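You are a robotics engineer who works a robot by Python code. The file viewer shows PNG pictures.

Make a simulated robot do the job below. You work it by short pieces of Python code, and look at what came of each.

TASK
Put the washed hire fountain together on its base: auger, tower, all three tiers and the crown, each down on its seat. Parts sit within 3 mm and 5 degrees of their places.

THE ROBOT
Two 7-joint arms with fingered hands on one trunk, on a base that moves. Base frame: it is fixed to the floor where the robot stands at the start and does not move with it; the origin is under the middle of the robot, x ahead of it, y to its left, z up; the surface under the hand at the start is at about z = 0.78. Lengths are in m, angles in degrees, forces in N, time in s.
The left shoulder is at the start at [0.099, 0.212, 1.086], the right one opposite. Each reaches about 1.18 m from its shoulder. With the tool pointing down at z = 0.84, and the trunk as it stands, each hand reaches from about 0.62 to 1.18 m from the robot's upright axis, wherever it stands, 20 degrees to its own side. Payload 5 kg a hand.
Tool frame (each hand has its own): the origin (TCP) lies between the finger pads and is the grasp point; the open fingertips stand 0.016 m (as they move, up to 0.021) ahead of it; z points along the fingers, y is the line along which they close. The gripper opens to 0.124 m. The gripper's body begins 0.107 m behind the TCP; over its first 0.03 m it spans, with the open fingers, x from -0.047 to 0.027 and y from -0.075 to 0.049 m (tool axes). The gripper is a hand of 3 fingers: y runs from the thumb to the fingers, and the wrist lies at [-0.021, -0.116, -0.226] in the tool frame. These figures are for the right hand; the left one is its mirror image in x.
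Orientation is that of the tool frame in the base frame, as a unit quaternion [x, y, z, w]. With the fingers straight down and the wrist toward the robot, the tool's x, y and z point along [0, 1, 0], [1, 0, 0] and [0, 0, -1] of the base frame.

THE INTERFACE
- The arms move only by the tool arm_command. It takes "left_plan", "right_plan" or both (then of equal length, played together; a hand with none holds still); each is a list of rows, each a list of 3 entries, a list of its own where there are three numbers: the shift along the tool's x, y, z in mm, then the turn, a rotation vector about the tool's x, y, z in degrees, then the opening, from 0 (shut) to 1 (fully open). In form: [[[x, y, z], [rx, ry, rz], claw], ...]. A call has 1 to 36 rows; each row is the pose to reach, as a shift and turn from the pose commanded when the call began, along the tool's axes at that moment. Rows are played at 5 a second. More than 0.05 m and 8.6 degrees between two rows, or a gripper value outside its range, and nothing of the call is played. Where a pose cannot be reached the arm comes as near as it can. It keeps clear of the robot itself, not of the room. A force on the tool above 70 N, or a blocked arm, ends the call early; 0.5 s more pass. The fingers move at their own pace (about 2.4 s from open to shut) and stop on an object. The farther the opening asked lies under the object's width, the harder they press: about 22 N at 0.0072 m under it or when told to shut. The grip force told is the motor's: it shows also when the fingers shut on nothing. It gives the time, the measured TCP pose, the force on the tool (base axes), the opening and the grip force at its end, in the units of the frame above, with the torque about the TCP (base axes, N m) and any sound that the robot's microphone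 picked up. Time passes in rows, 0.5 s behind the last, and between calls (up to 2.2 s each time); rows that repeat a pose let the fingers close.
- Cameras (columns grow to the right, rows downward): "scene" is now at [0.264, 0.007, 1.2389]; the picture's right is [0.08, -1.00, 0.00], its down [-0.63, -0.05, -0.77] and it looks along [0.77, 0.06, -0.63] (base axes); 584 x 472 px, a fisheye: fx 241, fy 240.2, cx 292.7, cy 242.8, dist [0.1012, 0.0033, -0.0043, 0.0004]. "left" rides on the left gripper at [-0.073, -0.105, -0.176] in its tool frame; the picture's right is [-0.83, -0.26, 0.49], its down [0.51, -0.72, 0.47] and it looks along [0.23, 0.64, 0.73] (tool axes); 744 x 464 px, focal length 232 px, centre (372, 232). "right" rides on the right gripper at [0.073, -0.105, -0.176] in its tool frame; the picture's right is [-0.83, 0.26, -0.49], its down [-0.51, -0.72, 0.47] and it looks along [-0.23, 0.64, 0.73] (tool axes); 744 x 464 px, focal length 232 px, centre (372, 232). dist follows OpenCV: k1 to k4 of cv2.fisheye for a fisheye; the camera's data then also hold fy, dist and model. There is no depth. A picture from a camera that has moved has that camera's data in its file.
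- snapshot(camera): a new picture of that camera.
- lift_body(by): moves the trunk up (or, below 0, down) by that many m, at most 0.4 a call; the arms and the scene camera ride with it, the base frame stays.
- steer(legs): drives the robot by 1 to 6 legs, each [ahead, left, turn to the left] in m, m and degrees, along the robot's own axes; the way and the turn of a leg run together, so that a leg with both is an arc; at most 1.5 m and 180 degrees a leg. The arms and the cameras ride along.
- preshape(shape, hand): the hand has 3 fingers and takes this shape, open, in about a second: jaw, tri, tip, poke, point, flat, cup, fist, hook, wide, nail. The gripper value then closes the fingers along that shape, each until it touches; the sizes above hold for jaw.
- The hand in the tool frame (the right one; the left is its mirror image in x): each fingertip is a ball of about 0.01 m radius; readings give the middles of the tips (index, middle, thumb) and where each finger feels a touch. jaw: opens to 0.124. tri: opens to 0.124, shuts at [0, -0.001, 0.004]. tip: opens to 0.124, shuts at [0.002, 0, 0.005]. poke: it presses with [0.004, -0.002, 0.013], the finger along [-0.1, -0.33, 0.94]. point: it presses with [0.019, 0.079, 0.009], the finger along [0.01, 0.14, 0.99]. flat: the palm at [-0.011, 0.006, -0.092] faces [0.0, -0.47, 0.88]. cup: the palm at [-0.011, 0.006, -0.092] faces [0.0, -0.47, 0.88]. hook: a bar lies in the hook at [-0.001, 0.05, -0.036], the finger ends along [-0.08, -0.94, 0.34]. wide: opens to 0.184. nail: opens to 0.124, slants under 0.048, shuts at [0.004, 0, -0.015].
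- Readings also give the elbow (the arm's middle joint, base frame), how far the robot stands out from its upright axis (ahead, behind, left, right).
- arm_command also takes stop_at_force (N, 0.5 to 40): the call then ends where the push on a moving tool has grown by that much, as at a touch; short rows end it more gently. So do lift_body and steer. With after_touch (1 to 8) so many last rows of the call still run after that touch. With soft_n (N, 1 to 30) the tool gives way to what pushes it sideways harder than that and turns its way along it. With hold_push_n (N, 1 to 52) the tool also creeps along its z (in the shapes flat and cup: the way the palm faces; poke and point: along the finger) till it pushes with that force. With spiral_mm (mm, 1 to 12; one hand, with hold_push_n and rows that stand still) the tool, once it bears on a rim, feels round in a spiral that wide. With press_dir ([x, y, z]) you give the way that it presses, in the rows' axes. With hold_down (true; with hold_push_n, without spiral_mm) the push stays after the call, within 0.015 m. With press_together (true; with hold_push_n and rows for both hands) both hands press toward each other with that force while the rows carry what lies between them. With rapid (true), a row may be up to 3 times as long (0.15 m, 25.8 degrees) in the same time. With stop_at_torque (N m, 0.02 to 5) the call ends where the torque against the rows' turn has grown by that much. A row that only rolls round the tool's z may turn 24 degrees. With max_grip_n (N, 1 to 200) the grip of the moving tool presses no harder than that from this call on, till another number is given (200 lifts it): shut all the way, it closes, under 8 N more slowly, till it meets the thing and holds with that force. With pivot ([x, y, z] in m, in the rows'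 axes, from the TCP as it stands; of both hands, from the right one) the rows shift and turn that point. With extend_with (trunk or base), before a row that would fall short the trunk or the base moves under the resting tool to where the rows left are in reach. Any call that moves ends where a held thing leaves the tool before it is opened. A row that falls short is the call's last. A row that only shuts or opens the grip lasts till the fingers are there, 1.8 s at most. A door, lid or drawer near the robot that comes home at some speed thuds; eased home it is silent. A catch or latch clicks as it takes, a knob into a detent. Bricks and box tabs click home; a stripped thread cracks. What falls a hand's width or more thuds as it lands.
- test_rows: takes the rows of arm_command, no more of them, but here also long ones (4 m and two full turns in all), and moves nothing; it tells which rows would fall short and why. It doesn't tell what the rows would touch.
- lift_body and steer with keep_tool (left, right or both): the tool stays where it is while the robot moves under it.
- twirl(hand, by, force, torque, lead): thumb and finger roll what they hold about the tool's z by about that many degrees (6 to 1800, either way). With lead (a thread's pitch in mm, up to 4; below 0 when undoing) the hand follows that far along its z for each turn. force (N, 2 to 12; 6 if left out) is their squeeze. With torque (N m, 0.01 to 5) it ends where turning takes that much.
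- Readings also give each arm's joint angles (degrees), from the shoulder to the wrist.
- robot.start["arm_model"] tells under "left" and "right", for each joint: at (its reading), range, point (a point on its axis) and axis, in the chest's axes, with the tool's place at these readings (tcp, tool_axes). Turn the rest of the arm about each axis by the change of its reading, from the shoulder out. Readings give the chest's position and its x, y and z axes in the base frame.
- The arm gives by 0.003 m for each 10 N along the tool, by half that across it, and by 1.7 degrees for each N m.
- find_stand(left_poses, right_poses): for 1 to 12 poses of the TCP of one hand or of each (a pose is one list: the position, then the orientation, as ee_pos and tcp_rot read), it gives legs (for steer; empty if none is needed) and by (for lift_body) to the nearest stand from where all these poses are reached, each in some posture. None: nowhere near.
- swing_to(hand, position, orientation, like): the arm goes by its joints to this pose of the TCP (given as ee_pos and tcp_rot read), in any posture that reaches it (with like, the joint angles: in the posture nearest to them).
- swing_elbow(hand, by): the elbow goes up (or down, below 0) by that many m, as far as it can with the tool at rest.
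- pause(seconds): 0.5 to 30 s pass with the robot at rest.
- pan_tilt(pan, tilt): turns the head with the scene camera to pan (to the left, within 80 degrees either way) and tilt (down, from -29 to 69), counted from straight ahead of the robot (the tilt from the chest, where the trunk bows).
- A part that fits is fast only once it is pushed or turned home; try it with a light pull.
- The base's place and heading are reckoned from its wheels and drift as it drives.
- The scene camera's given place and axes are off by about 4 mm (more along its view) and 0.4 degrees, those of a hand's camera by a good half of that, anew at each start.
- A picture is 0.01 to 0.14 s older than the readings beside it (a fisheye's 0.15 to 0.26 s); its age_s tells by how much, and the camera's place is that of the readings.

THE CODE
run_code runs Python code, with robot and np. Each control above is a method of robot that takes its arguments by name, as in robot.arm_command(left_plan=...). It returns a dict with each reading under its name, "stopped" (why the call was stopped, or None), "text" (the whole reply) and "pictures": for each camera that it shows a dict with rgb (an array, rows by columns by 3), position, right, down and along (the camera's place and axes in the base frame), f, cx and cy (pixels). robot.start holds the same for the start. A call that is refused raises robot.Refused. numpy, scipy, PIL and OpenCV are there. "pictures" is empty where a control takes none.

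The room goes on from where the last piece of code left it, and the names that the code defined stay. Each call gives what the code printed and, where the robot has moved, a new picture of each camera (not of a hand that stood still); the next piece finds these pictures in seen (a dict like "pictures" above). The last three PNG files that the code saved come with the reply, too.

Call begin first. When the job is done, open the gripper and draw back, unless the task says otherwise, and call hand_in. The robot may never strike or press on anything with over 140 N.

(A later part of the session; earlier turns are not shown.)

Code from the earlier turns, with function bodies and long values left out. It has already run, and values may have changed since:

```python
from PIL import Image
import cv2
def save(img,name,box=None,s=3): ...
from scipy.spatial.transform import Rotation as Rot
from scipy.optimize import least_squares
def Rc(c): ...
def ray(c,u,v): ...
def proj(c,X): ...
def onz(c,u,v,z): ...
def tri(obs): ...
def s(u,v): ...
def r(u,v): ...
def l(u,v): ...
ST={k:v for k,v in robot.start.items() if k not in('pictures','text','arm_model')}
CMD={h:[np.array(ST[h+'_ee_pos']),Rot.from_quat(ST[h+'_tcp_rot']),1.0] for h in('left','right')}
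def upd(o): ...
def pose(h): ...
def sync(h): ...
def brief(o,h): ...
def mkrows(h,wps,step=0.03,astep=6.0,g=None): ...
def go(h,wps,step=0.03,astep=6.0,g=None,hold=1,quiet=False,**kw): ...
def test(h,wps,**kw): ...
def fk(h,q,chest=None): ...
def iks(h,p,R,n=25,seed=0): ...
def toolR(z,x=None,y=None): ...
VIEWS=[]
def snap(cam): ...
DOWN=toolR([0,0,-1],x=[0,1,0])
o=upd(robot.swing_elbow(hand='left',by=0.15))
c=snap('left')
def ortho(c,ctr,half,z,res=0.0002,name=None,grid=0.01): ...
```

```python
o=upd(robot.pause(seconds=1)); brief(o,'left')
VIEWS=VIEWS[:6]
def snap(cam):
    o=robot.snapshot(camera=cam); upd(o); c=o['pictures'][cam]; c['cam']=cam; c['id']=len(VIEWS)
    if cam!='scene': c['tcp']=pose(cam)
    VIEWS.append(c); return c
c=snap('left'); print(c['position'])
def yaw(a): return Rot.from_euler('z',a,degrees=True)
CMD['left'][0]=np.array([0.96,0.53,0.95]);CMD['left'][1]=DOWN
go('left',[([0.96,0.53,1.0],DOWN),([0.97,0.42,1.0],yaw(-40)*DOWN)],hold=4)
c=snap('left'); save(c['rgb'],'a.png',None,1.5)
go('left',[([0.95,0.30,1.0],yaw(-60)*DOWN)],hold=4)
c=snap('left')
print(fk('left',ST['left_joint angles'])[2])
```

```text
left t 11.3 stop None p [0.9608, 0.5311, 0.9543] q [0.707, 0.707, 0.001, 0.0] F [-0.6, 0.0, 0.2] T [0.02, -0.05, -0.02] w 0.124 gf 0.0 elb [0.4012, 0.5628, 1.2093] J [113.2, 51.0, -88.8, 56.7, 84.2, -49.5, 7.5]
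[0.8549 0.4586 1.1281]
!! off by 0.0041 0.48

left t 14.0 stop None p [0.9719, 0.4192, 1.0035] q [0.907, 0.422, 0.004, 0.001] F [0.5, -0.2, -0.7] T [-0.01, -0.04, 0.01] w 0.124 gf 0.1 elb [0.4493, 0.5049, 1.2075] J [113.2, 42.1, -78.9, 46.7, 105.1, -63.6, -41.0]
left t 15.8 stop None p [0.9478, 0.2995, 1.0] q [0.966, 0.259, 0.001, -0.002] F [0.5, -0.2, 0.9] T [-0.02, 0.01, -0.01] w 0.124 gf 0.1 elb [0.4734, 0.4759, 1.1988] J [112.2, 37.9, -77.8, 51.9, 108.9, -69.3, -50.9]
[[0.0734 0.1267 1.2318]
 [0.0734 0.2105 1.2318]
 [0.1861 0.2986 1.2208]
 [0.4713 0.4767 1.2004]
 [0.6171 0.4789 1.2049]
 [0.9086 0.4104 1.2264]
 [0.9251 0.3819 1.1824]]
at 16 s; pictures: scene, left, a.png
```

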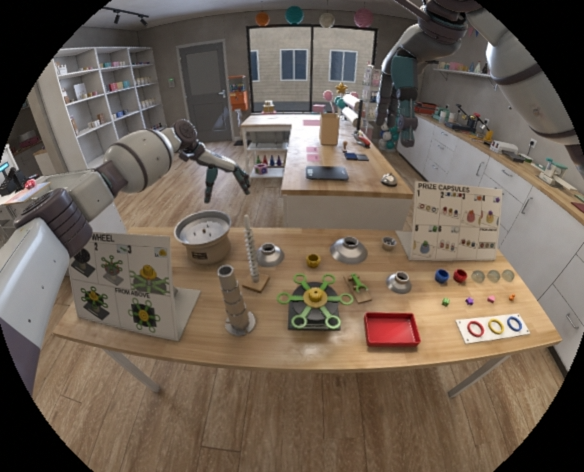

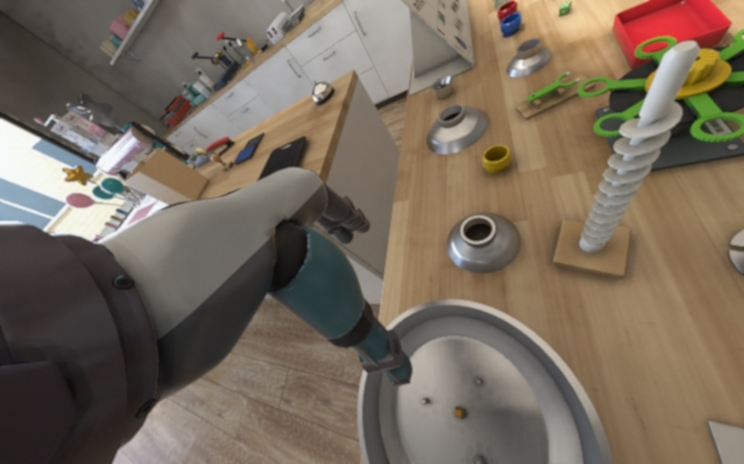

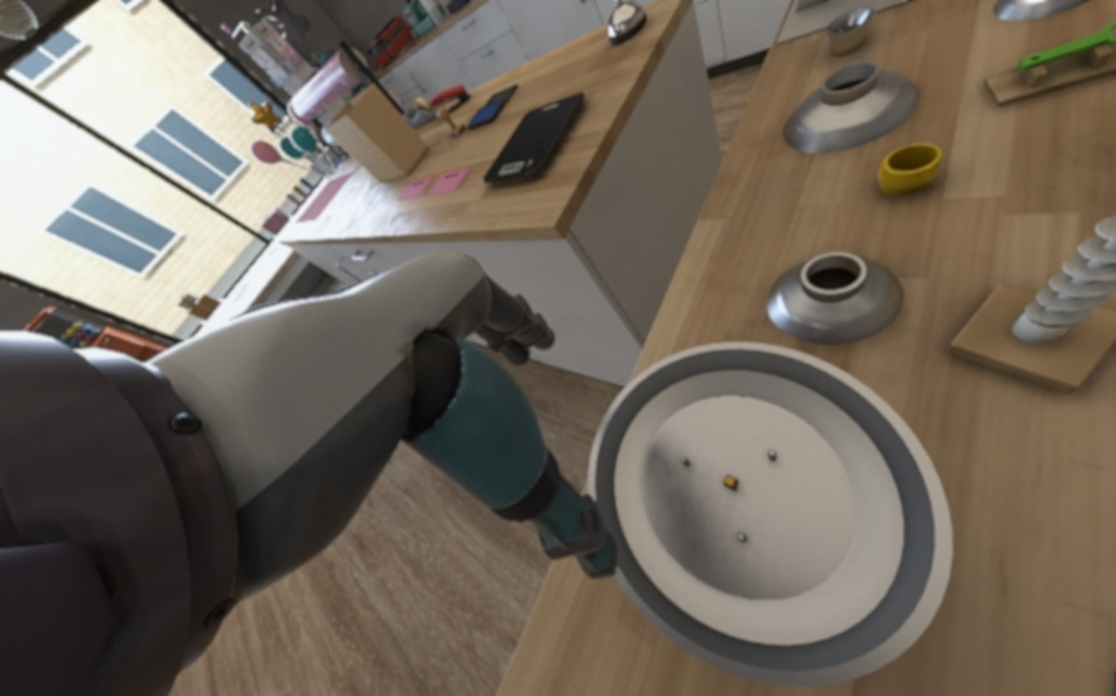

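```python
def servo(h,p,R,tol=0.0008,n=2,**kw):
    for i in range(n):
        pm,Rm=pose(h)
        e=np.array(p)-pm; ea=(Rm.inv()*R).magnitude()
        if np.linalg.norm(e)<tol and np.degrees(ea)<0.35: break
        sync(h); go(h,[(p,R)],hold=3,quiet=True,**kw)
    CMD[h][0]=np.array(p,float);CMD[h][1]=R
    print('at',ST[h+'_ee_pos'],np.degrees((pose(h)[1]*R.inv()).as_rotvec()))
o=upd(robot.pause(seconds=0.5)); sync('right')
go('right',[([0.80,-0.25,1.1],DOWN)],hold=4)
c=snap('right'); save(c['rgb'],'a.png',None,1.5)
go('right',[([0.91,-0.30,0.93],DOWN)],hold=4)
c=snap('right')
print(fk('right',ST['right_joint angles'])[2])
u=proj(c,[0.953,-0.305,0.81])[0]; print(u)
save(c['rgb'],'b.png',(int(u[0]-60),int(u[1]-50),int(u[0]+60),int(u[1]+50)),8)
```

```text
right t 19.2 stop None p [0.8013, -0.2473, 1.0993] q [0.707, 0.707, -0.001, 0.001] F [0.0, -0.5, -0.1] T [0.0, -0.01, -0.04] w 0.1239 gf 0.0 elb [0.389, -0.573, 1.1988] J [110.2, 52.8, -68.2, 104.5, -118.6, 81.9, -131.6]
right t 21.6 stop None p [0.9106, -0.2978, 0.9295] q [0.707, 0.707, -0.001, 0.001] F [0.9, 0.0, 0.0] T [-0.02, 0.01, -0.05] w 0.1239 gf 0.0 elb [0.4124, -0.5359, 1.1345] J [100.3, 47.1, -71.7, 83.9, -124.6, 63.8, -141.2]
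[[ 0.0735 -0.1275  1.2297]
 [ 0.0735 -0.2112  1.2297]
 [ 0.1666 -0.3164  1.2002]
 [ 0.4111 -0.5385  1.1344]
 [ 0.5475 -0.4873  1.1361]
 [ 0.7945 -0.3177  1.156 ]
 [ 0.8275 -0.3177  1.1121]]
[343.8119 282.8827]
at 22 s; pictures: scene, right, a.png, b.png
```

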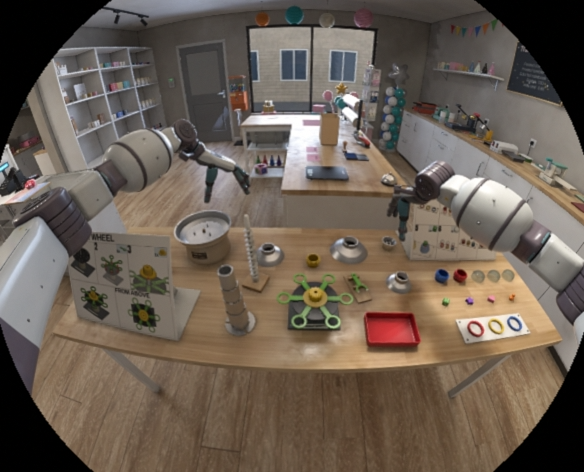

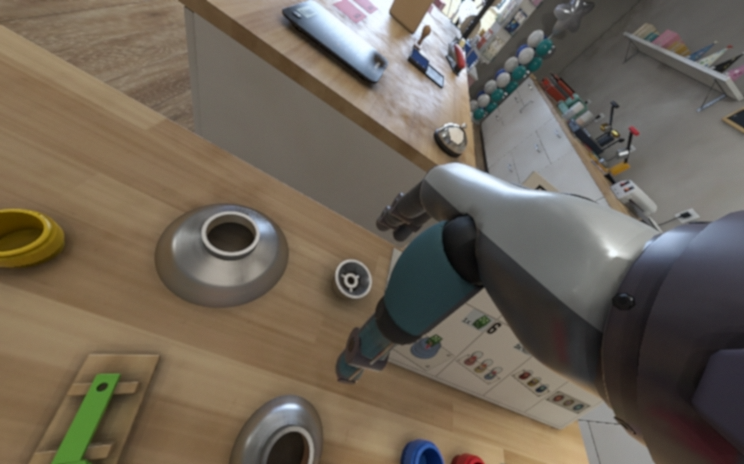

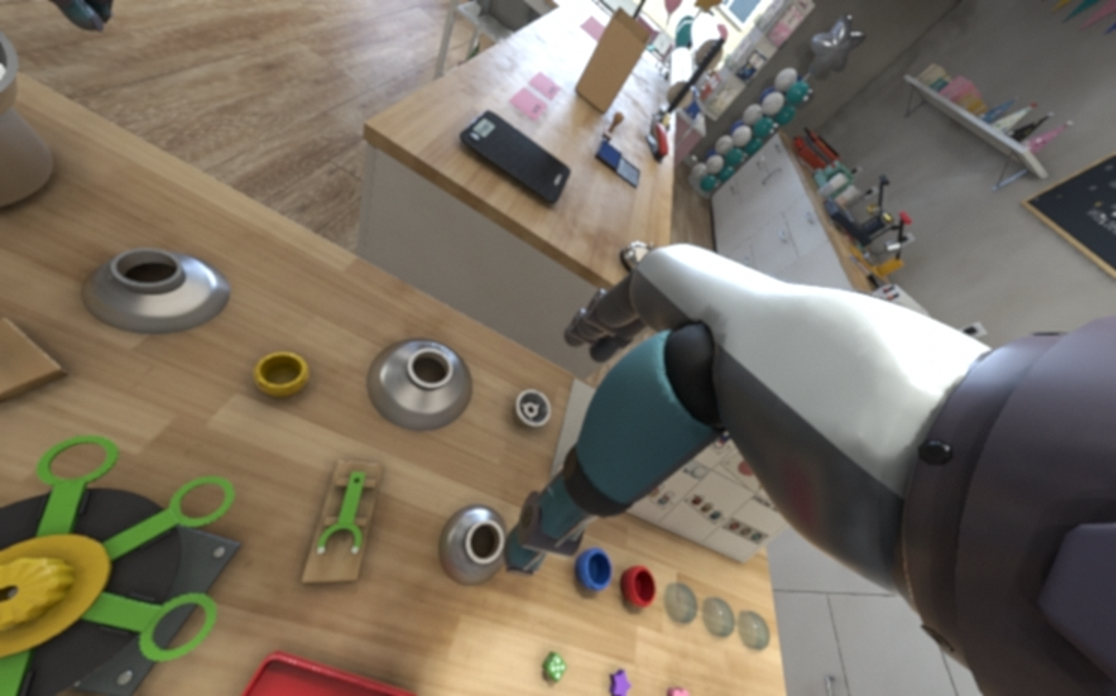

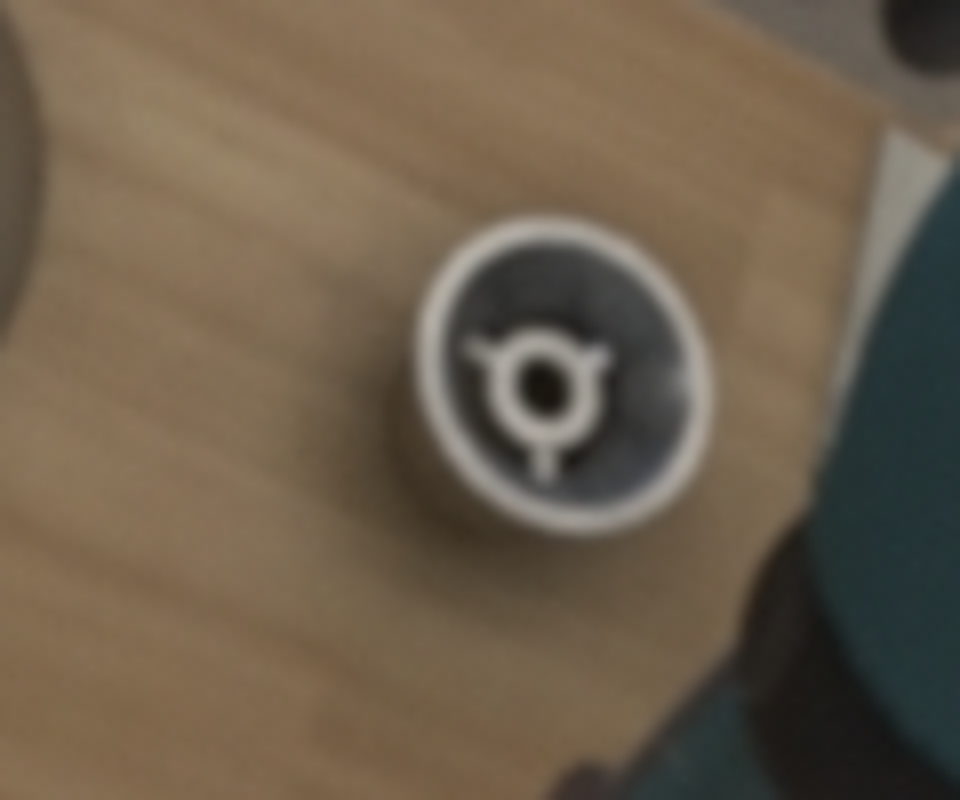

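```python
def pitch(a): return Rot.from_euler('y',-a,degrees=True)   # fingers forward
go('right',[([0.93,-0.24,0.93],yaw(35)*DOWN)],hold=4)
c=snap('right'); save(c['rgb'],'a.png',None,1.5)
go('right',[([0.78,-0.33,0.94],yaw(20)*pitch(30)*DOWN)],hold=4)
c=snap('right'); save(c['rgb'],'b.png',None,1.5)
go('right',[([0.80,-0.05,1.0],yaw(40)*pitch(30)*DOWN)],hold=4)
c=snap('right')
print(fk('right',ST['right_joint angles'])[2])
```

```text
!! off by 0.0131 8.85

right t 23.5 stop None p [0.9259, -0.2523, 0.9283] q [0.529, 0.849, 0.001, 0.001] F [0.9, -0.1, 0.2] T [0.02, 0.0, 0.01] w 0.1239 gf 0.1 elb [0.4398, -0.5215, 1.2192] J [117.3, 44.4, -98.2, 76.2, -93.1, 44.5, -172.3]
right t 25.6 stop None p [0.7811, -0.3327, 0.9411] q [0.553, 0.792, 0.214, 0.145] F [-0.4, -0.4, 0.2] T [0.03, 0.02, 0.04] w 0.1239 gf 0.1 elb [0.2255, -0.6645, 1.1735] J [97.0, 74.4, -84.6, 111.4, -153.7, 20.3, -121.4]
right t 28.5 stop None p [0.8008, -0.052, 1.0017] q [0.408, 0.876, 0.234, 0.108] F [0.2, 0.3, -0.8] T [0.01, 0.03, -0.03] w 0.1239 gf 0.0 elb [0.3968, -0.5644, 1.1791] J [109.4, 51.7, -90.4, 110.5, -140.9, 26.0, -131.8]
[[ 0.0734 -0.1285  1.2298]
 [ 0.0734 -0.2122  1.2298]
 [ 0.1614 -0.3249  1.2166]
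 [ 0.3944 -0.5654  1.1813]
 [ 0.497  -0.4632  1.1649]
 [ 0.6505 -0.2063  1.1397]
 [ 0.6892 -0.1738  1.1182]]
at 28 s; pictures: scene, right, a.png, b.png
```

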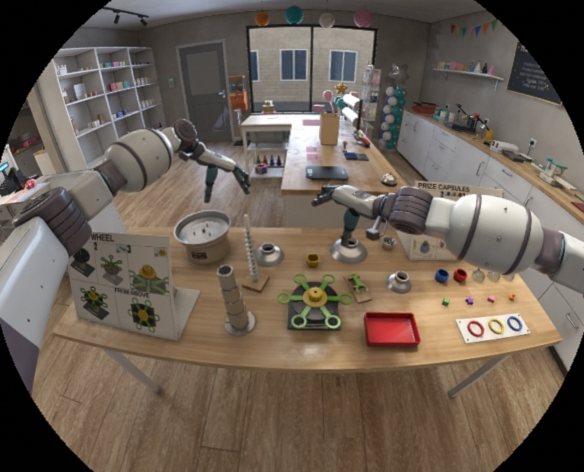

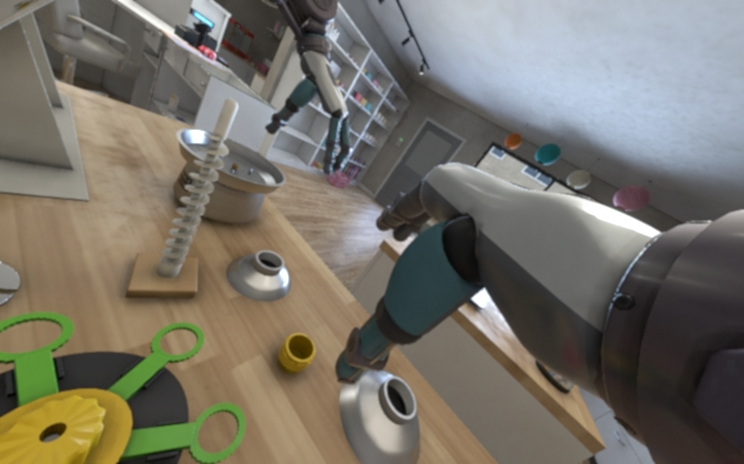

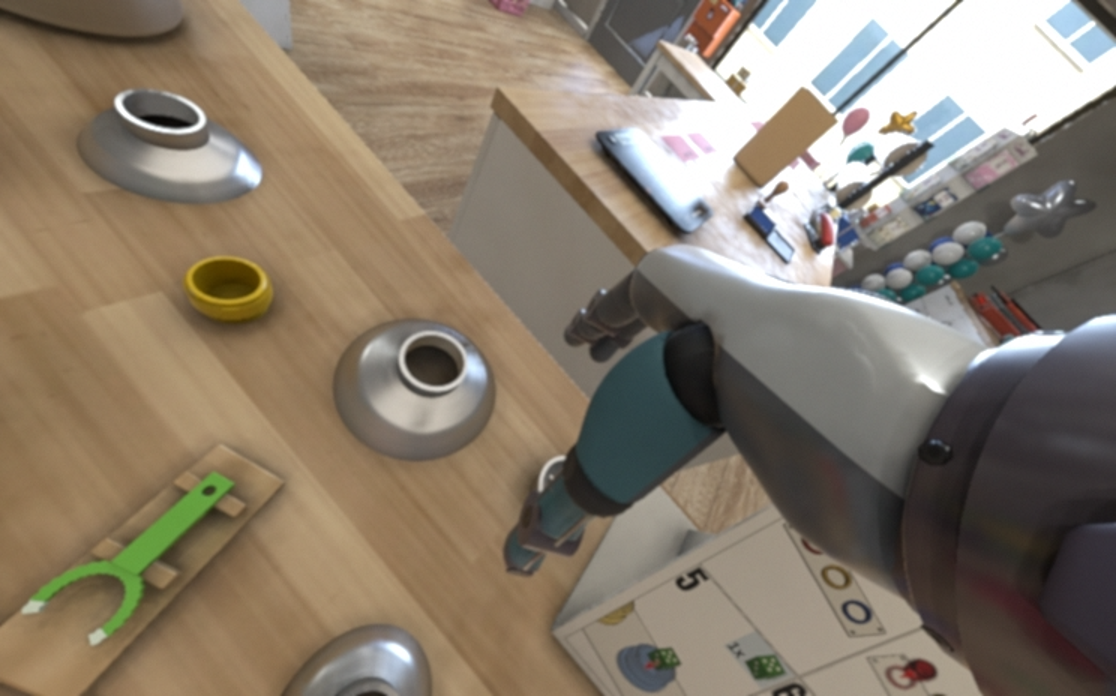

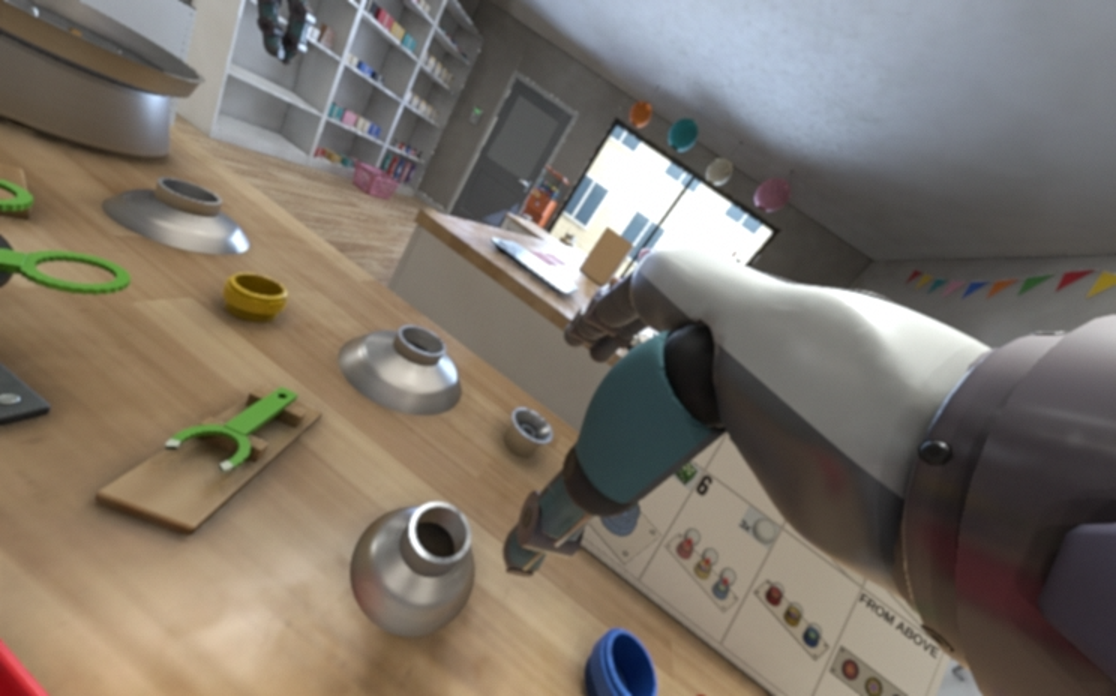

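```python
def SIDE(h,psi,t=0):
    psi,t=np.radians([psi,t]); z=[np.cos(t)*np.cos(psi),np.cos(t)*np.sin(psi),-np.sin(t)]
    return toolR(z,x=[0,0,1] if h=='right' else [0,0,-1])
go('right',[([0.72,-0.02,0.98],yaw(65)*pitch(35)*DOWN)],hold=4)
c=snap('right'); save(c['rgb'],'a.png',None,1.5)
go('left',[([0.93,0.30,1.12],yaw(-50)*DOWN),([0.72,0.27,1.11],yaw(-20)*DOWN)],hold=4)
c=snap('left'); 
print(fk('left',ST['left_joint angles'])[2])
```

```text
right t 30.3 stop None p [0.7187, -0.0214, 0.9813] q [0.208, 0.93, 0.295, 0.064] F [1.0, -0.1, -1.1] T [-0.03, 0.02, -0.03] w 0.1239 gf 0.1 elb [0.4043, -0.5522, 1.2959] J [132.9, 48.7, -126.2, 110.4, -124.9, -10.8, -146.4]
left t 34.1 stop None p [0.7187, 0.2713, 1.1082] q [0.818, 0.575, 0.0, -0.001] F [-0.4, 0.1, 0.4] T [-0.06, 0.0, -0.01] w 0.124 gf 0.0 elb [0.2974, 0.6336, 1.2646] J [123.2, 65.6, -84.9, 113.5, 78.1, -66.4, 31.1]
[[0.0732 0.1274 1.2364]
 [0.0732 0.2112 1.2364]
 [0.1321 0.3419 1.2425]
 [0.3018 0.6321 1.2632]
 [0.4207 0.5516 1.2882]
 [0.6175 0.3292 1.3331]
 [0.6485 0.3181 1.289 ]]
at 34 s; pictures: scene, right, left, a.png
```

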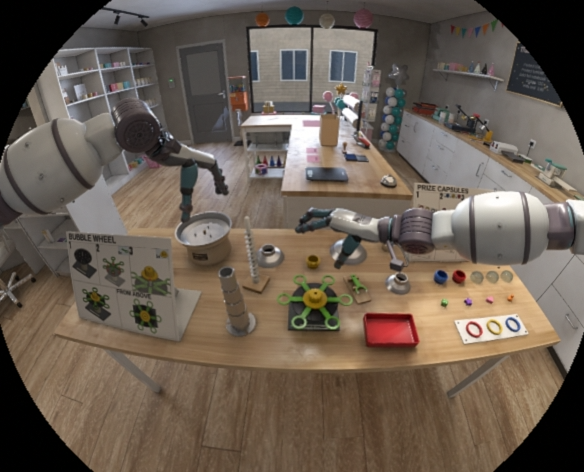

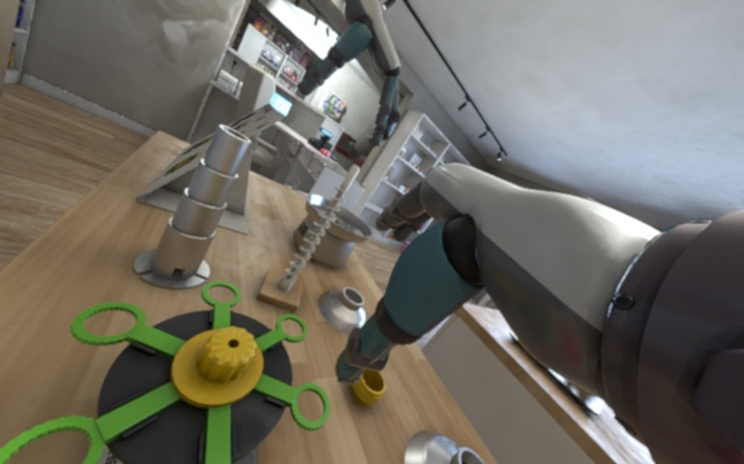

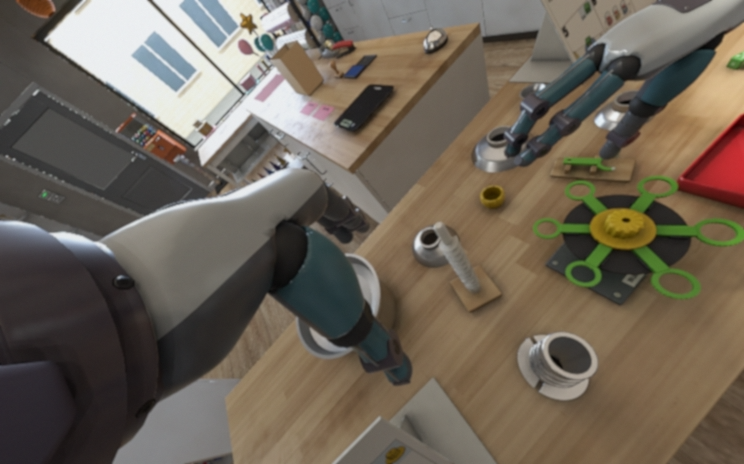

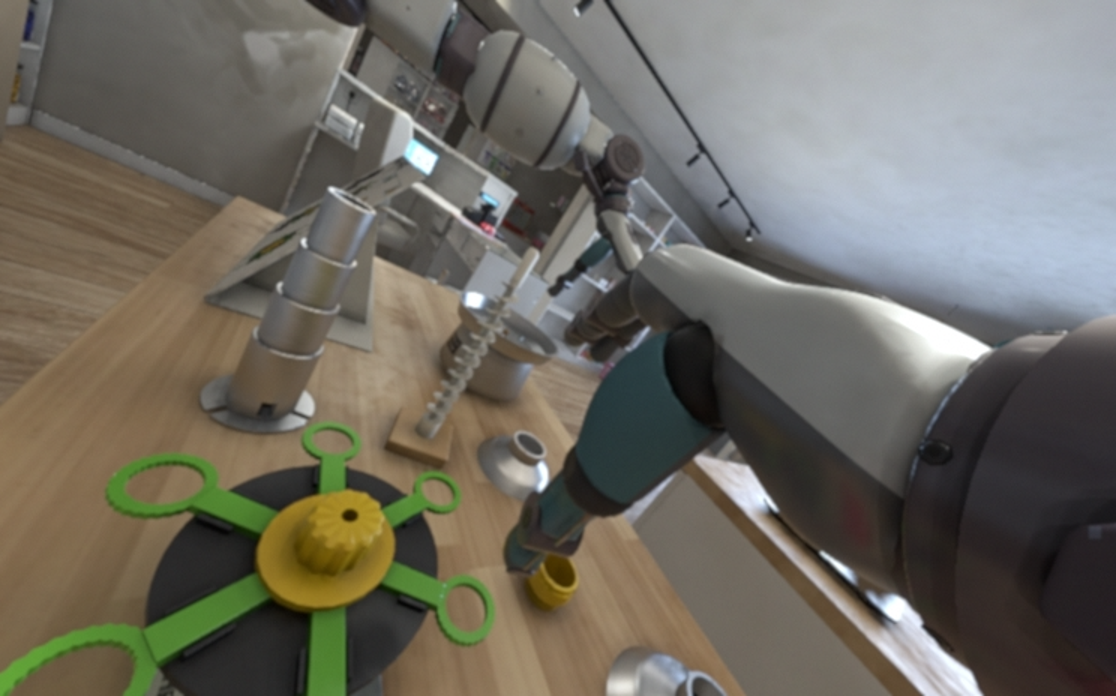

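```python
snap('right'); snap('scene')
for i,c in enumerate(VIEWS): c['id']=i
print([(c['id'],c['cam']) for c in VIEWS])
maskL=np.full((464,744),255,np.uint8)
cv2.fillPoly(maskL,[np.array([(0,210),(90,228),(170,195),(290,158),(325,168),(378,220),(365,250),(372,300),(415,350),(420,392),(385,392),(345,355),(275,305),(225,360),(160,410),(125,464),(0,464)])],0)
MASK={'left':maskL,'right':maskL[:,::-1].copy(),'scene':np.full((472,584),255,np.uint8)}
sift=cv2.SIFT_create(contrastThreshold=0.015)
def feats(c):
    if 'kp' not in c:
        g=cv2.cvtColor(c['rgb'],cv2.COLOR_RGB2GRAY)
        sf=cv2.SIFT_create(0,3,0.015,10,1.6,cv2.CV_32F,True)
        k,d=sf.detectAndCompute(g,MASK[c['cam']])
        c['kp']=np.array([a.pt for a in k]); d=np.sqrt(d/d.sum(1,keepdims=True)); c['des']=d
        c['rays']=np.array([ray(c,*p) for p in c['kp']])
    return c
M=[]
for i,a in enumerate(VIEWS):
    feats(a)
for i,a in enumerate(VIEWS):
    for j,b in enumerate(VIEWS):
        if j<=i: continue
        t=b['position']-a['position']
        if np.linalg.norm(t)<0.03: continue
        n=np.cross(a['rays'],t); n/=np.linalg.norm(n,axis=1,keepdims=True)
        ep=np.abs(n@b['rays'].T)
        D=np.sqrt(np.maximum(0,2-2*a['des']@b['des'].T)); 
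        D2=D+(ep>0.02)*10
        j1=D2.argmin(1); srt=np.sort(D,axis=1); d1=D2[np.arange(len(j1)),j1]
        ok=(d1<0.42)&(d1<0.8*srt[:,1])&(D2.argmin(0)[j1]==np.arange(len(j1)))
        for k in np.where(ok)[0]: M.append((i,j,a['kp'][k],b['kp'][j1[k]]))
from collections import Counter
print(len(M),Counter((m[0],m[1]) for m in M))
```

```text
[(0, 'left'), (1, 'right'), (2, 'scene'), (3, 'left'), (4, 'right'), (5, 'scene'), (6, 'left'), (7, 'left'), (8, 'left'), (9, 'right'), (10, 'right'), (11, 'right'), (12, 'right'), (13, 'right'), (14, 'right'), (15, 'left'), (16, 'right'), (17, 'scene')]
7180 Counter({(2, 5): 780, (2, 17): 662, (0, 3): 569, (1, 4): 512, (1, 9): 324, (4, 9): 274, (0, 6): 242, (9, 10): 223, (3, 6): 166, (7, 8): 125, (9, 11): 114, (1, 10): 110, (1, 17): 103, (1, 5): 102, (13, 14): 91, (3, 15): 88, (4, 5): 87, (4, 10): 81, (4, 17): 77, (13, 16): 68, (0, 15): 66, (12, 13): 64, (3, 17): 60, (8, 9): 58, (9, 17): 57, (1, 11): 53, (4, 7): 52, (4, 11): 52, (5, 13): 52, (2, 12): 48, (1, 8): 47, (2, 13): 46, (3, 5): 46, (0, 5): 42, (1, 15): 42, (5, 9): 42, (8, 10): 42, (0, 17): 41, (3, 4): 40, (7, 9): 40, (1, 2): 39, (2, 4): 39, (5, 6): 38, (4, 8): 37, (13, 17): 36, (1, 7): 35, (4, 15): 34, (3, 8): 33, (6, 8): 32, (2, 6): 31, (0, 2): 30, (3, 7): 28, (6, 17): 28, (2, 9): 27, (5, 12): 26, (7, 15): 26, (10, 17): 26, (1, 6): 25, (2, 3): 25, (4, 6): 25, (9, 13): 24, (6, 12): 23, (7, 10): 23, (0, 1): 21, (0, 8): 21, (1, 13): 21, (5, 15): 21, (11, 13): 21, (1, 3): 20, (5, 10): 20, (5, 11): 20, (0, 7): 19, (2, 10): 19, (12, 17): 19, (7, 11): 17, (8, 15): 16, (11, 12): 16, (0, 4): 15, (2, 15): 15, (4, 13): 15, (16, 17): 15, (9, 15): 14, (11, 15): 14, (0, 13): 13, (2, 11): 13, (3, 13): 13, (5, 8): 13, (6, 13): 13, (6, 15): 13, (3, 12): 12, (8, 17): 12, (11, 17): 12, (15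, 17): 12, (0, 12): 11, (10, 15): 11, (0, 11): 10, (9, 12): 10, (0, 9): 9, (5, 16): 9, (6, 11): 9, (14, 17): 9, (3, 11): 8, (6, 9): 8, (2, 14): 7, (2, 16): 7, (3, 9): 7, (2, 8): 6, (4, 12): 5, (5, 7): 5, (5, 14): 5, (6, 7): 5, (12, 15): 5, (1, 12): 4, (1, 14): 4, (2, 7): 4, (4, 16): 4, (8, 11): 4, (9, 16): 4, (10, 12): 4, (10, 13): 4, (12, 14): 4, (4, 14): 3, (7, 13): 3, (13, 15): 3, (1, 16): 2, (3, 10): 2, (3, 14): 2, (7, 17): 2, (9, 14): 2, (11, 14): 2, (0, 10): 1, (3, 16): 1, (7, 12): 1, (7, 14): 1, (7, 16): 1, (8, 12): 1, (8, 13): 1, (8, 14): 1, (8, 16): 1, (10, 14): 1, (10, 16): 1, (11, 16): 1, (12, 16): 1, (14, 15): 1})
at 34 s; pictures: none, as the robot has not moved
```

```python
import time
from scipy.sparse import lil_matrix
rs=np.random.RandomState(0)
by={}
for m in M: by.setdefault((m[0],m[1]),[]).append(m)
MM=[]
for k,v in by.items():
    if len(v)>90: v=[v[i] for i in rs.choice(len(v),90,replace=False)]
    MM+=v
I=np.array([m[0] for m in MM]);J=np.array([m[1] for m in MM])
NV=len(VIEWS)
R0=np.array([Rc(c) for c in VIEWS]); P0=np.array([c['position'] for c in VIEWS])
da=np.array([R0[m[0]]@ray(VIEWS[m[0]],*m[2]) for m in MM]); db=np.array([R0[m[1]]@ray(VIEWS[m[1]],*m[3]) for m in MM])
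ci=np.array([{'left':0,'right':1,'scene':2}[c['cam']] for c in VIEWS])
def cams(x):
    mt=x[:18].reshape(3,6); pv=x[18:18+6*NV].reshape(NV,6)
    d=mt[ci]+pv
    Rw=np.einsum('nji,njk->nik',R0,Rot.from_rotvec(d[:,3:]).as_matrix())
    pw=P0+np.einsum('nji,nj->ni',R0,d[:,:3])
    return Rw,pw
def epi(x):
    Rw,pw=cams(x)
    a=np.einsum('nij,nj->ni',Rw[I],da); b=np.einsum('nij,nj->ni',Rw[J],db); t=pw[J]-pw[I]
    t/=np.linalg.norm(t,axis=1,keepdims=True)
    e=np.einsum('ni,ni->n',np.cross(a,b),t)
    return e/np.sqrt((np.cross(t,a)**2).sum(1)+(np.cross(t,b)**2).sum(1))*232
sig=np.r_[np.tile([.0025]*3+[.004]*3,2),[.005]*3+[.007]*3,np.tile([.0004]*3+[.0012]*3,NV)]
def res(x):
    e=epi(x)/0.25
    e=np.sign(e)*np.sqrt(np.log1p(e**2/2)*2)
    return np.r_[e,x/sig]
t0=time.time()
sol=least_squares(res,np.zeros(len(sig)),x_scale=sig,max_nfev=40)
print(time.time()-t0,np.median(np.abs(epi(sol.x*0))),np.median(np.abs(epi(sol.x))))
cov=np.linalg.inv(sol.jac.T@sol.jac); sd=np.sqrt(np.diag(cov))
sc=np.array([1000]*3+[57.3]*3)
print(sol.x[:18].reshape(3,6)*sc); print(sd[:18].reshape(3,6)*sc); print(sol.x[18:].reshape(NV,6)*sc)
```

```text
5.646812200546265 0.3417500991263276 0.15713439311541189
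[[ 0.8062 -0.5555 -1.9532 -0.1598  0.2184 -0.0472]
 [-2.5834 -1.1126 -0.6647 -0.2013 -0.0605  0.183 ]
 [-3.4536  2.6567  0.5151 -0.1619  0.057   0.2706]]
[[0.6048 0.686  0.6946 0.0459 0.0467 0.049 ]
 [0.7368 0.5063 0.4899 0.0462 0.043  0.0443]
 [0.6385 0.8356 0.7416 0.0533 0.0585 0.0554]]
[[ 0.0313 -0.0784 -0.0726  0.0006  0.0538  0.0151]
 [ 0.264  -0.8117 -0.1857  0.0764 -0.0552 -0.0116]
 [-0.0135 -0.1952  0.4393 -0.0306 -0.0114  0.0064]
 [ 0.2535  0.3541 -0.1474 -0.1007  0.0664  0.0616]
 [-0.4201  0.463   0.2563 -0.0444  0.0559 -0.0136]
 [ 0.133   0.2544 -0.3743  0.0237  0.0056 -0.0008]
 [-0.1085  0.1871 -0.019  -0.0436 -0.0097  0.0342]
 [-0.4079 -0.5138  0.4382  0.0699 -0.064  -0.1216]
 [ 0.3276  0.316  -0.5117  0.0732 -0.0182  0.0031]
 [ 0.6956  0.7761 -0.8425 -0.0402 -0.051  -0.0147]
 [-0.4081 -0.2355  0.2029  0.1014 -0.0357 -0.0419]
 [ 0.0594  0.1289  0.722   0.0331  0.0071  0.0806]
 [-0.3473 -0.3372  0.194   0.0956 -0.0441 -0.0092]
 [ 0.1898 -0.1773  0.0125 -0.0427 -0.0114 -0.0342]
 [ 0.0563  0.065  -0.3531 -0.0824  0.0794  0.023 ]
 [-0.0754 -0.2791  0.2626 -0.0138 -0.0085  0.0034]
 [-0.1557  0.1003 -0.0234 -0.1149  0.0495  0.038 ]
 [-0.1416 -0.0422 -0.0617  0.0022  0.0074  0.0023]]
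at 34 s; pictures: none, as the robot has not moved
```

```python
MT={k:sol.x[:18].reshape(3,6)[i].copy() for i,k in enumerate(('left','right','scene'))}
def corr(c,d):
    c['raw']=c.get('raw') or {k:np.array(c[k]) for k in('position','right','down','along')}
    R=Rc(c['raw']); Rw=R.T@Rot.from_rotvec(d[3:]).as_matrix()
    c['position']=c['raw']['position']+R.T@d[:3]; c['right'],c['down'],c['along']=Rw.T
for i,c in enumerate(VIEWS): corr(c,MT[c['cam']]+sol.x[18:].reshape(NV,6)[i])
def snap(cam):
    o=robot.snapshot(camera=cam); upd(o); c=dict(o['pictures'][cam]); c['cam']=cam; c['id']=len(VIEWS)
    c['L']=pose('left'); c['R']=pose('right')
    corr(c,MT[cam]); VIEWS.append(c); return c
def virt(c,X,half,n=400,up=(0,0,1)):
    # upright virtual pinhole view aimed at X, +-half m at X
    a=np.array(X,float)-c['position']; D=np.linalg.norm(a); a/=D
    r_=np.cross(a,up); r_/=np.linalg.norm(r_); d_=np.cross(a,r_)
    hw,hh=(half,half) if np.isscalar(half) else half
    f=n/2/(hh/D); W=int(n*hw/hh)
    v=dict(position=c['position'],right=r_,down=d_,along=a,f=f,cx=(W-1)/2,cy=(n-1)/2,id=c.get('id'))
    uu,vv=np.meshgrid(np.arange(W),np.arange(n))
    pts=c['position']+a+np.outer((uu.ravel()-v['cx'])/f,r_)+np.outer((vv.ravel()-v['cy'])/f,d_)
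    uv=proj(c,pts).reshape(n,W,2).astype(np.float32)
    v['rgb']=cv2.remap(c['rgb'],uv[...,0],uv[...,1],cv2.INTER_CUBIC)
    return v
def circ(ctr,r,n=72,ax=(0,0,1)):
    t=np.linspace(0,2*np.pi,n,endpoint=False); ax=np.array(ax,float);ax/=np.linalg.norm(ax)
    e1=np.array([1,0,0.])-ax*ax[0];e1/=np.linalg.norm(e1);e2=np.cross(ax,e1)
    return np.array(ctr)+r*(np.outer(np.cos(t),e1)+np.outer(np.sin(t),e2))
def draw(v,pts,col=(255,0,0),rad=1):
    for u in proj(v,np.array(pts)):
        if np.all(np.abs(u)<5000): cv2.circle(v['rgb'],(int(round(u[0]*16)),int(round(u[1]*16))),rad*16,col,-1,cv2.LINE_AA,4)
def sheet(vs,name,cols=4):
    ims=[]
    for v in vs:
        im=v['rgb'].copy(); cv2.putText(im,str(v.get('id')),(4,16),0,.6,(255,255,0),2); ims.append(im)
    while len(ims)%cols: ims.append(ims[0]*0)
    Image.fromarray(np.vstack([np.hstack(ims[i:i+cols]) for i in range(0,len(ims),cols)])).save(name)
def vis(c,X,m=15):
    u=proj(c,X)[0]; H,W=c['rgb'].shape[:2]
    return (np.array(X)-c['position'])@c['along']>0 and m<u[0]<W-m and m<u[1]<H-m and MASK[c['cam']][int(u[1]),int(u[0])]>0
X=[0.894,0.396,0.88]
VP=[virt(VIEWS[i],X,0.05,500,up=(1,0,0) if i in(6,7,8) else (0,0,1)) for i in (0,1,6,7,8,13)]
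sheet(VP,'a.png',3)
X=[0.746,0.176,0.915]
VA=[virt(VIEWS[i],X,(0.05,0.15),900) for i in (0,1,8,13,14)]
sheet(VA,'b.png',5)
X=[0.585,0.19,0.895]
VT=[virt(VIEWS[i],X,(0.07,0.14),900) for i in (2,4,14)]
sheet(VT,'c.png',3)
```

```text
at 34 s; pictures: a.png, b.png, c.png
```

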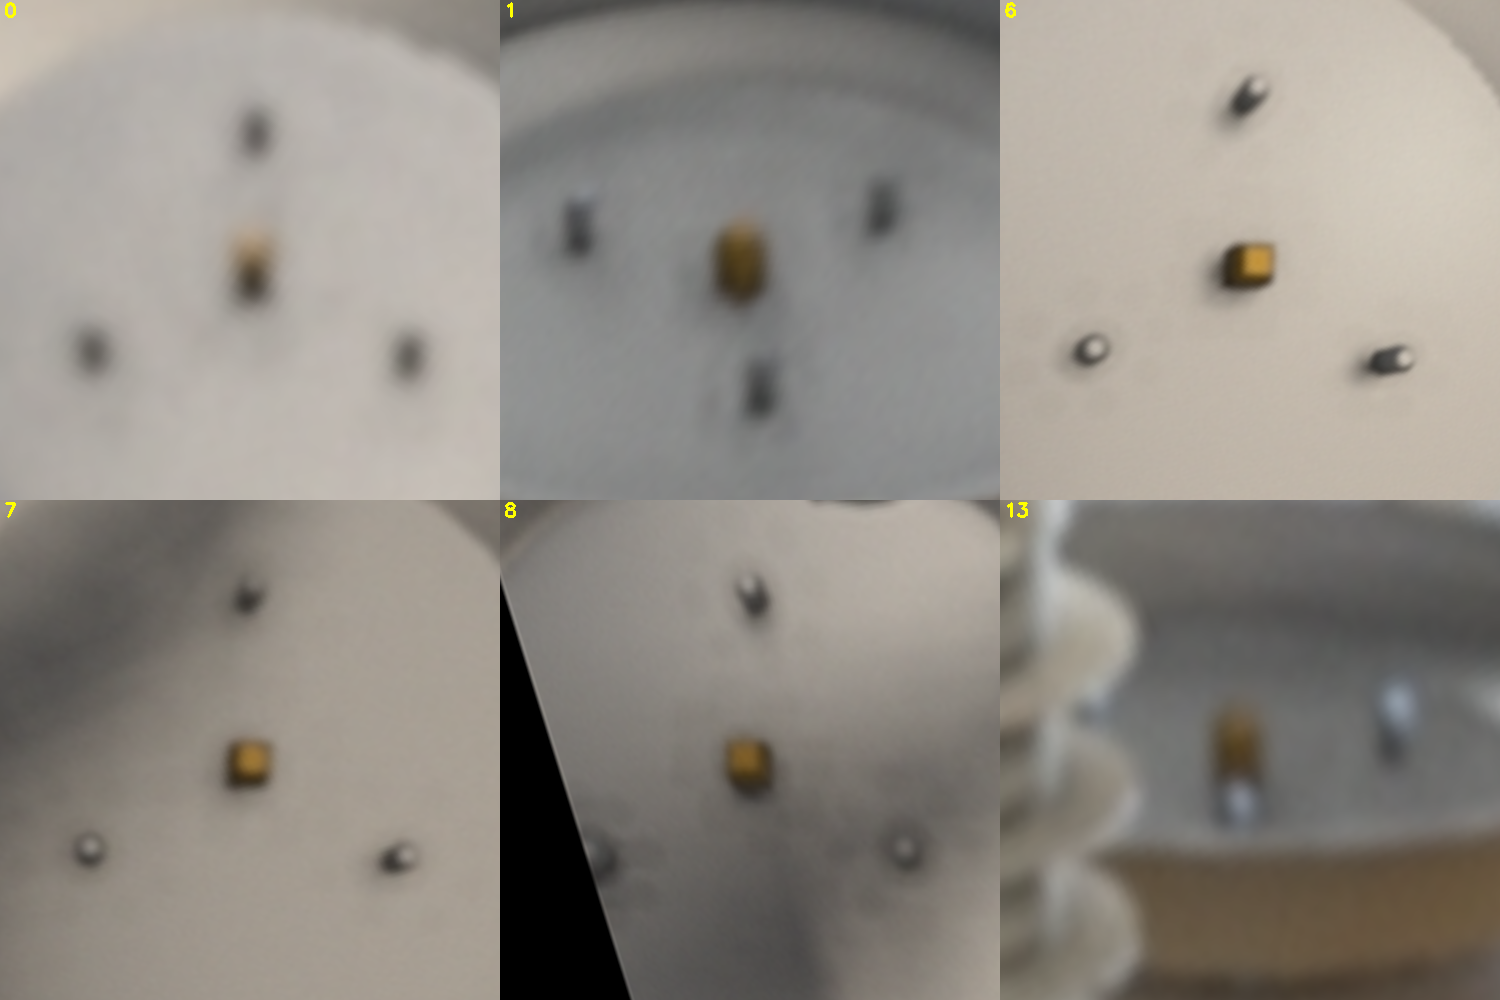

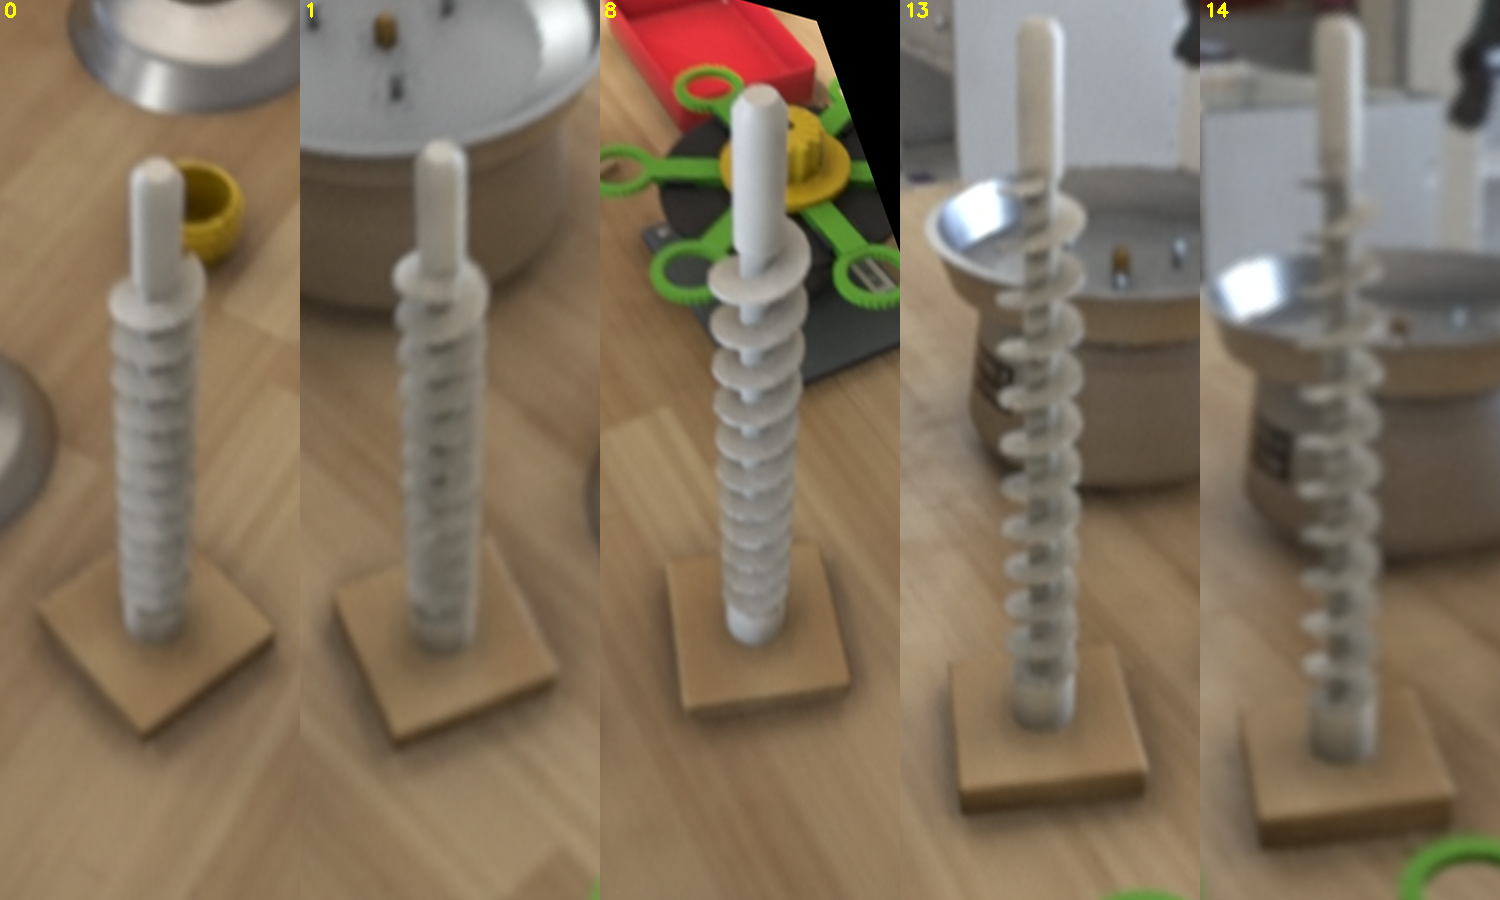

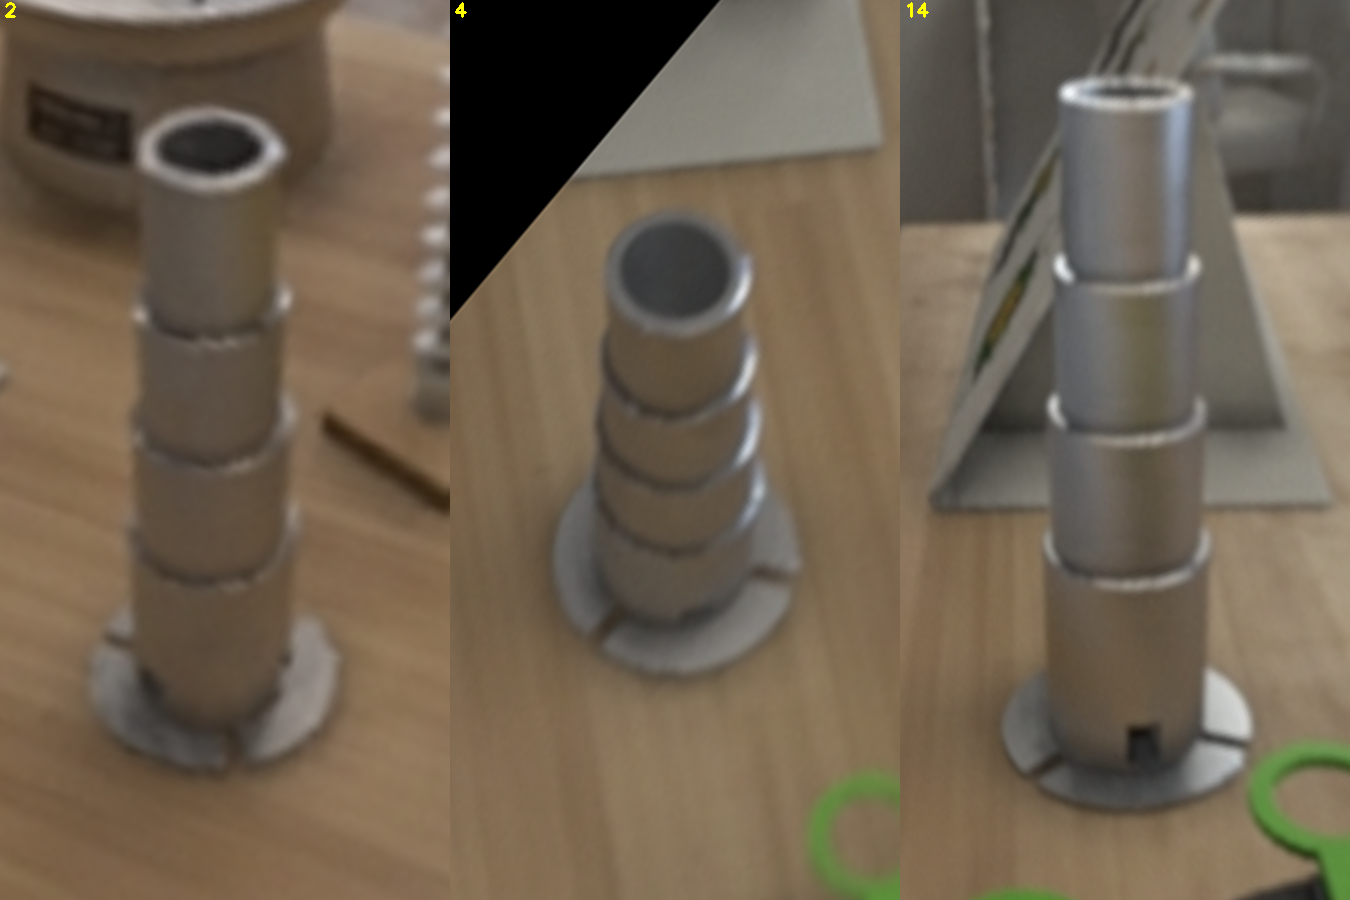

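```python
def T(vs,cols,pts):
    H,W=vs[0]['rgb'].shape[:2]
    obs=[(vs[int(v//H)*cols+int(u//W)],u%W,v%H) for u,v in pts]
    X,e=tri(obs); print(np.round(X,4),[a.tolist() for a in e]); return X
print('peg top'); PEG=T(VP,3,[(1257,262),(251,760),(746,760),(252,245),(743,230),(1239,712)])
print('pins'); 
pB=T(VP,3,[(1256,88),(748,584),(1399,692)]); pA=T(VP,3,[(1094,347),(90,847),(583,195)]); pC=T(VP,3,[(1405,358),(406,856),(905,847),(1241,797)])
print('floor'); T(VP,3,[(1243,270),(741,290),(252,293),(750,772)])
print('auger top'); AT=T(VA,5,[(158,168),(441,149),(760,96),(1041,19),(1339,16)])
print('stand corners')
c1=T(VA,5,[(143,730),(336,597),(849,683),(950,663)])
c2=T(VA,5,[(273,633),(398,738),(818,545),(961,793),(1260,823)])
c3=T(VA,5,[(557,670),(667,563),(1147,770),(1454,797)])
c4=T(VA,5,[(38,607),(687,709),(490,540),(1114,647)])
print((c1+c2+c3+c4)/4,[np.degrees(np.arctan2(*(a-b)[1::-1])) for a,b in((c2,c1),(c3,c2),(c4,c3),(c1,c4))])
print('tower top'); TT=T(VT,3,[(211,149),(677,271),(1127,93)])
print('tower foot'); TF=T(VT,3,[(215,678),(677,562),(1128,730)])
```

```text
peg top
[0.8908 0.3958 0.8873] [[2.6, -1.9], [4.0, -0.9], [-0.5, -2.1], [-1.5, -3.0], [-5.7, -2.9], [-3.0, 6.3]]
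pins
[0.9269 0.3955 0.886 ] [[3.3, -5.8], [0.1, -1.2], [-7.2, 2.7]]
[0.874  0.4271 0.8837] [[0.8, -2.4], [1.9, -2.3], [-5.0, 0.8]]
[0.8732 0.365  0.8845] [[0.2, -3.4], [2.1, -3.4], [1.2, -0.5], [-8.4, 1.3]]
floor
[0.891  0.3958 0.8708] [[-3.4, 0.7], [-3.0, 1.4], [-1.8, -5.6], [6.4, 1.0]]
auger top
[0.7437 0.1774 1.0498] [[-4.0, -1.8], [-1.7, -1.3], [1.6, -7.8], [-1.5, 2.1], [1.2, 5.1]]
stand corners
[0.721  0.219  0.7935] [[-2.1, 0.5], [-2.5, -3.4], [-0.3, -3.0], [0.7, 3.8]]
[0.7011 0.1547 0.793 ] [[-1.2, -1.0], [-3.4, -2.8], [0.3, -1.5], [0.3, 1.2], [1.5, 2.8]]
[0.7668 0.1356 0.7943] [[0.1, -0.7], [1.6, -0.1], [0.0, 0.0], [1.7, 0.5]]
[0.7863 0.1996 0.7935] [[-3.6, 1.0], [-1.7, -4.4], [-2.3, -2.7], [-1.0, 3.8]]
[0.7438 0.1772 0.7936] [np.float64(-107.18105830156094), np.float64(-16.282042356878055), np.float64(73.0845774991544), np.float64(163.49521561953148)]
tower top
[0.5861 0.195  1.0022] [[-0.8, -1.9], [-1.0, 1.3], [0.7, 1.0]]
tower foot
[0.5861 0.1944 0.7812] [[0.4, -2.6], [-1.1, -0.7], [-0.9, 2.5]]
at 34 s; pictures: none, as the robot has not moved
```

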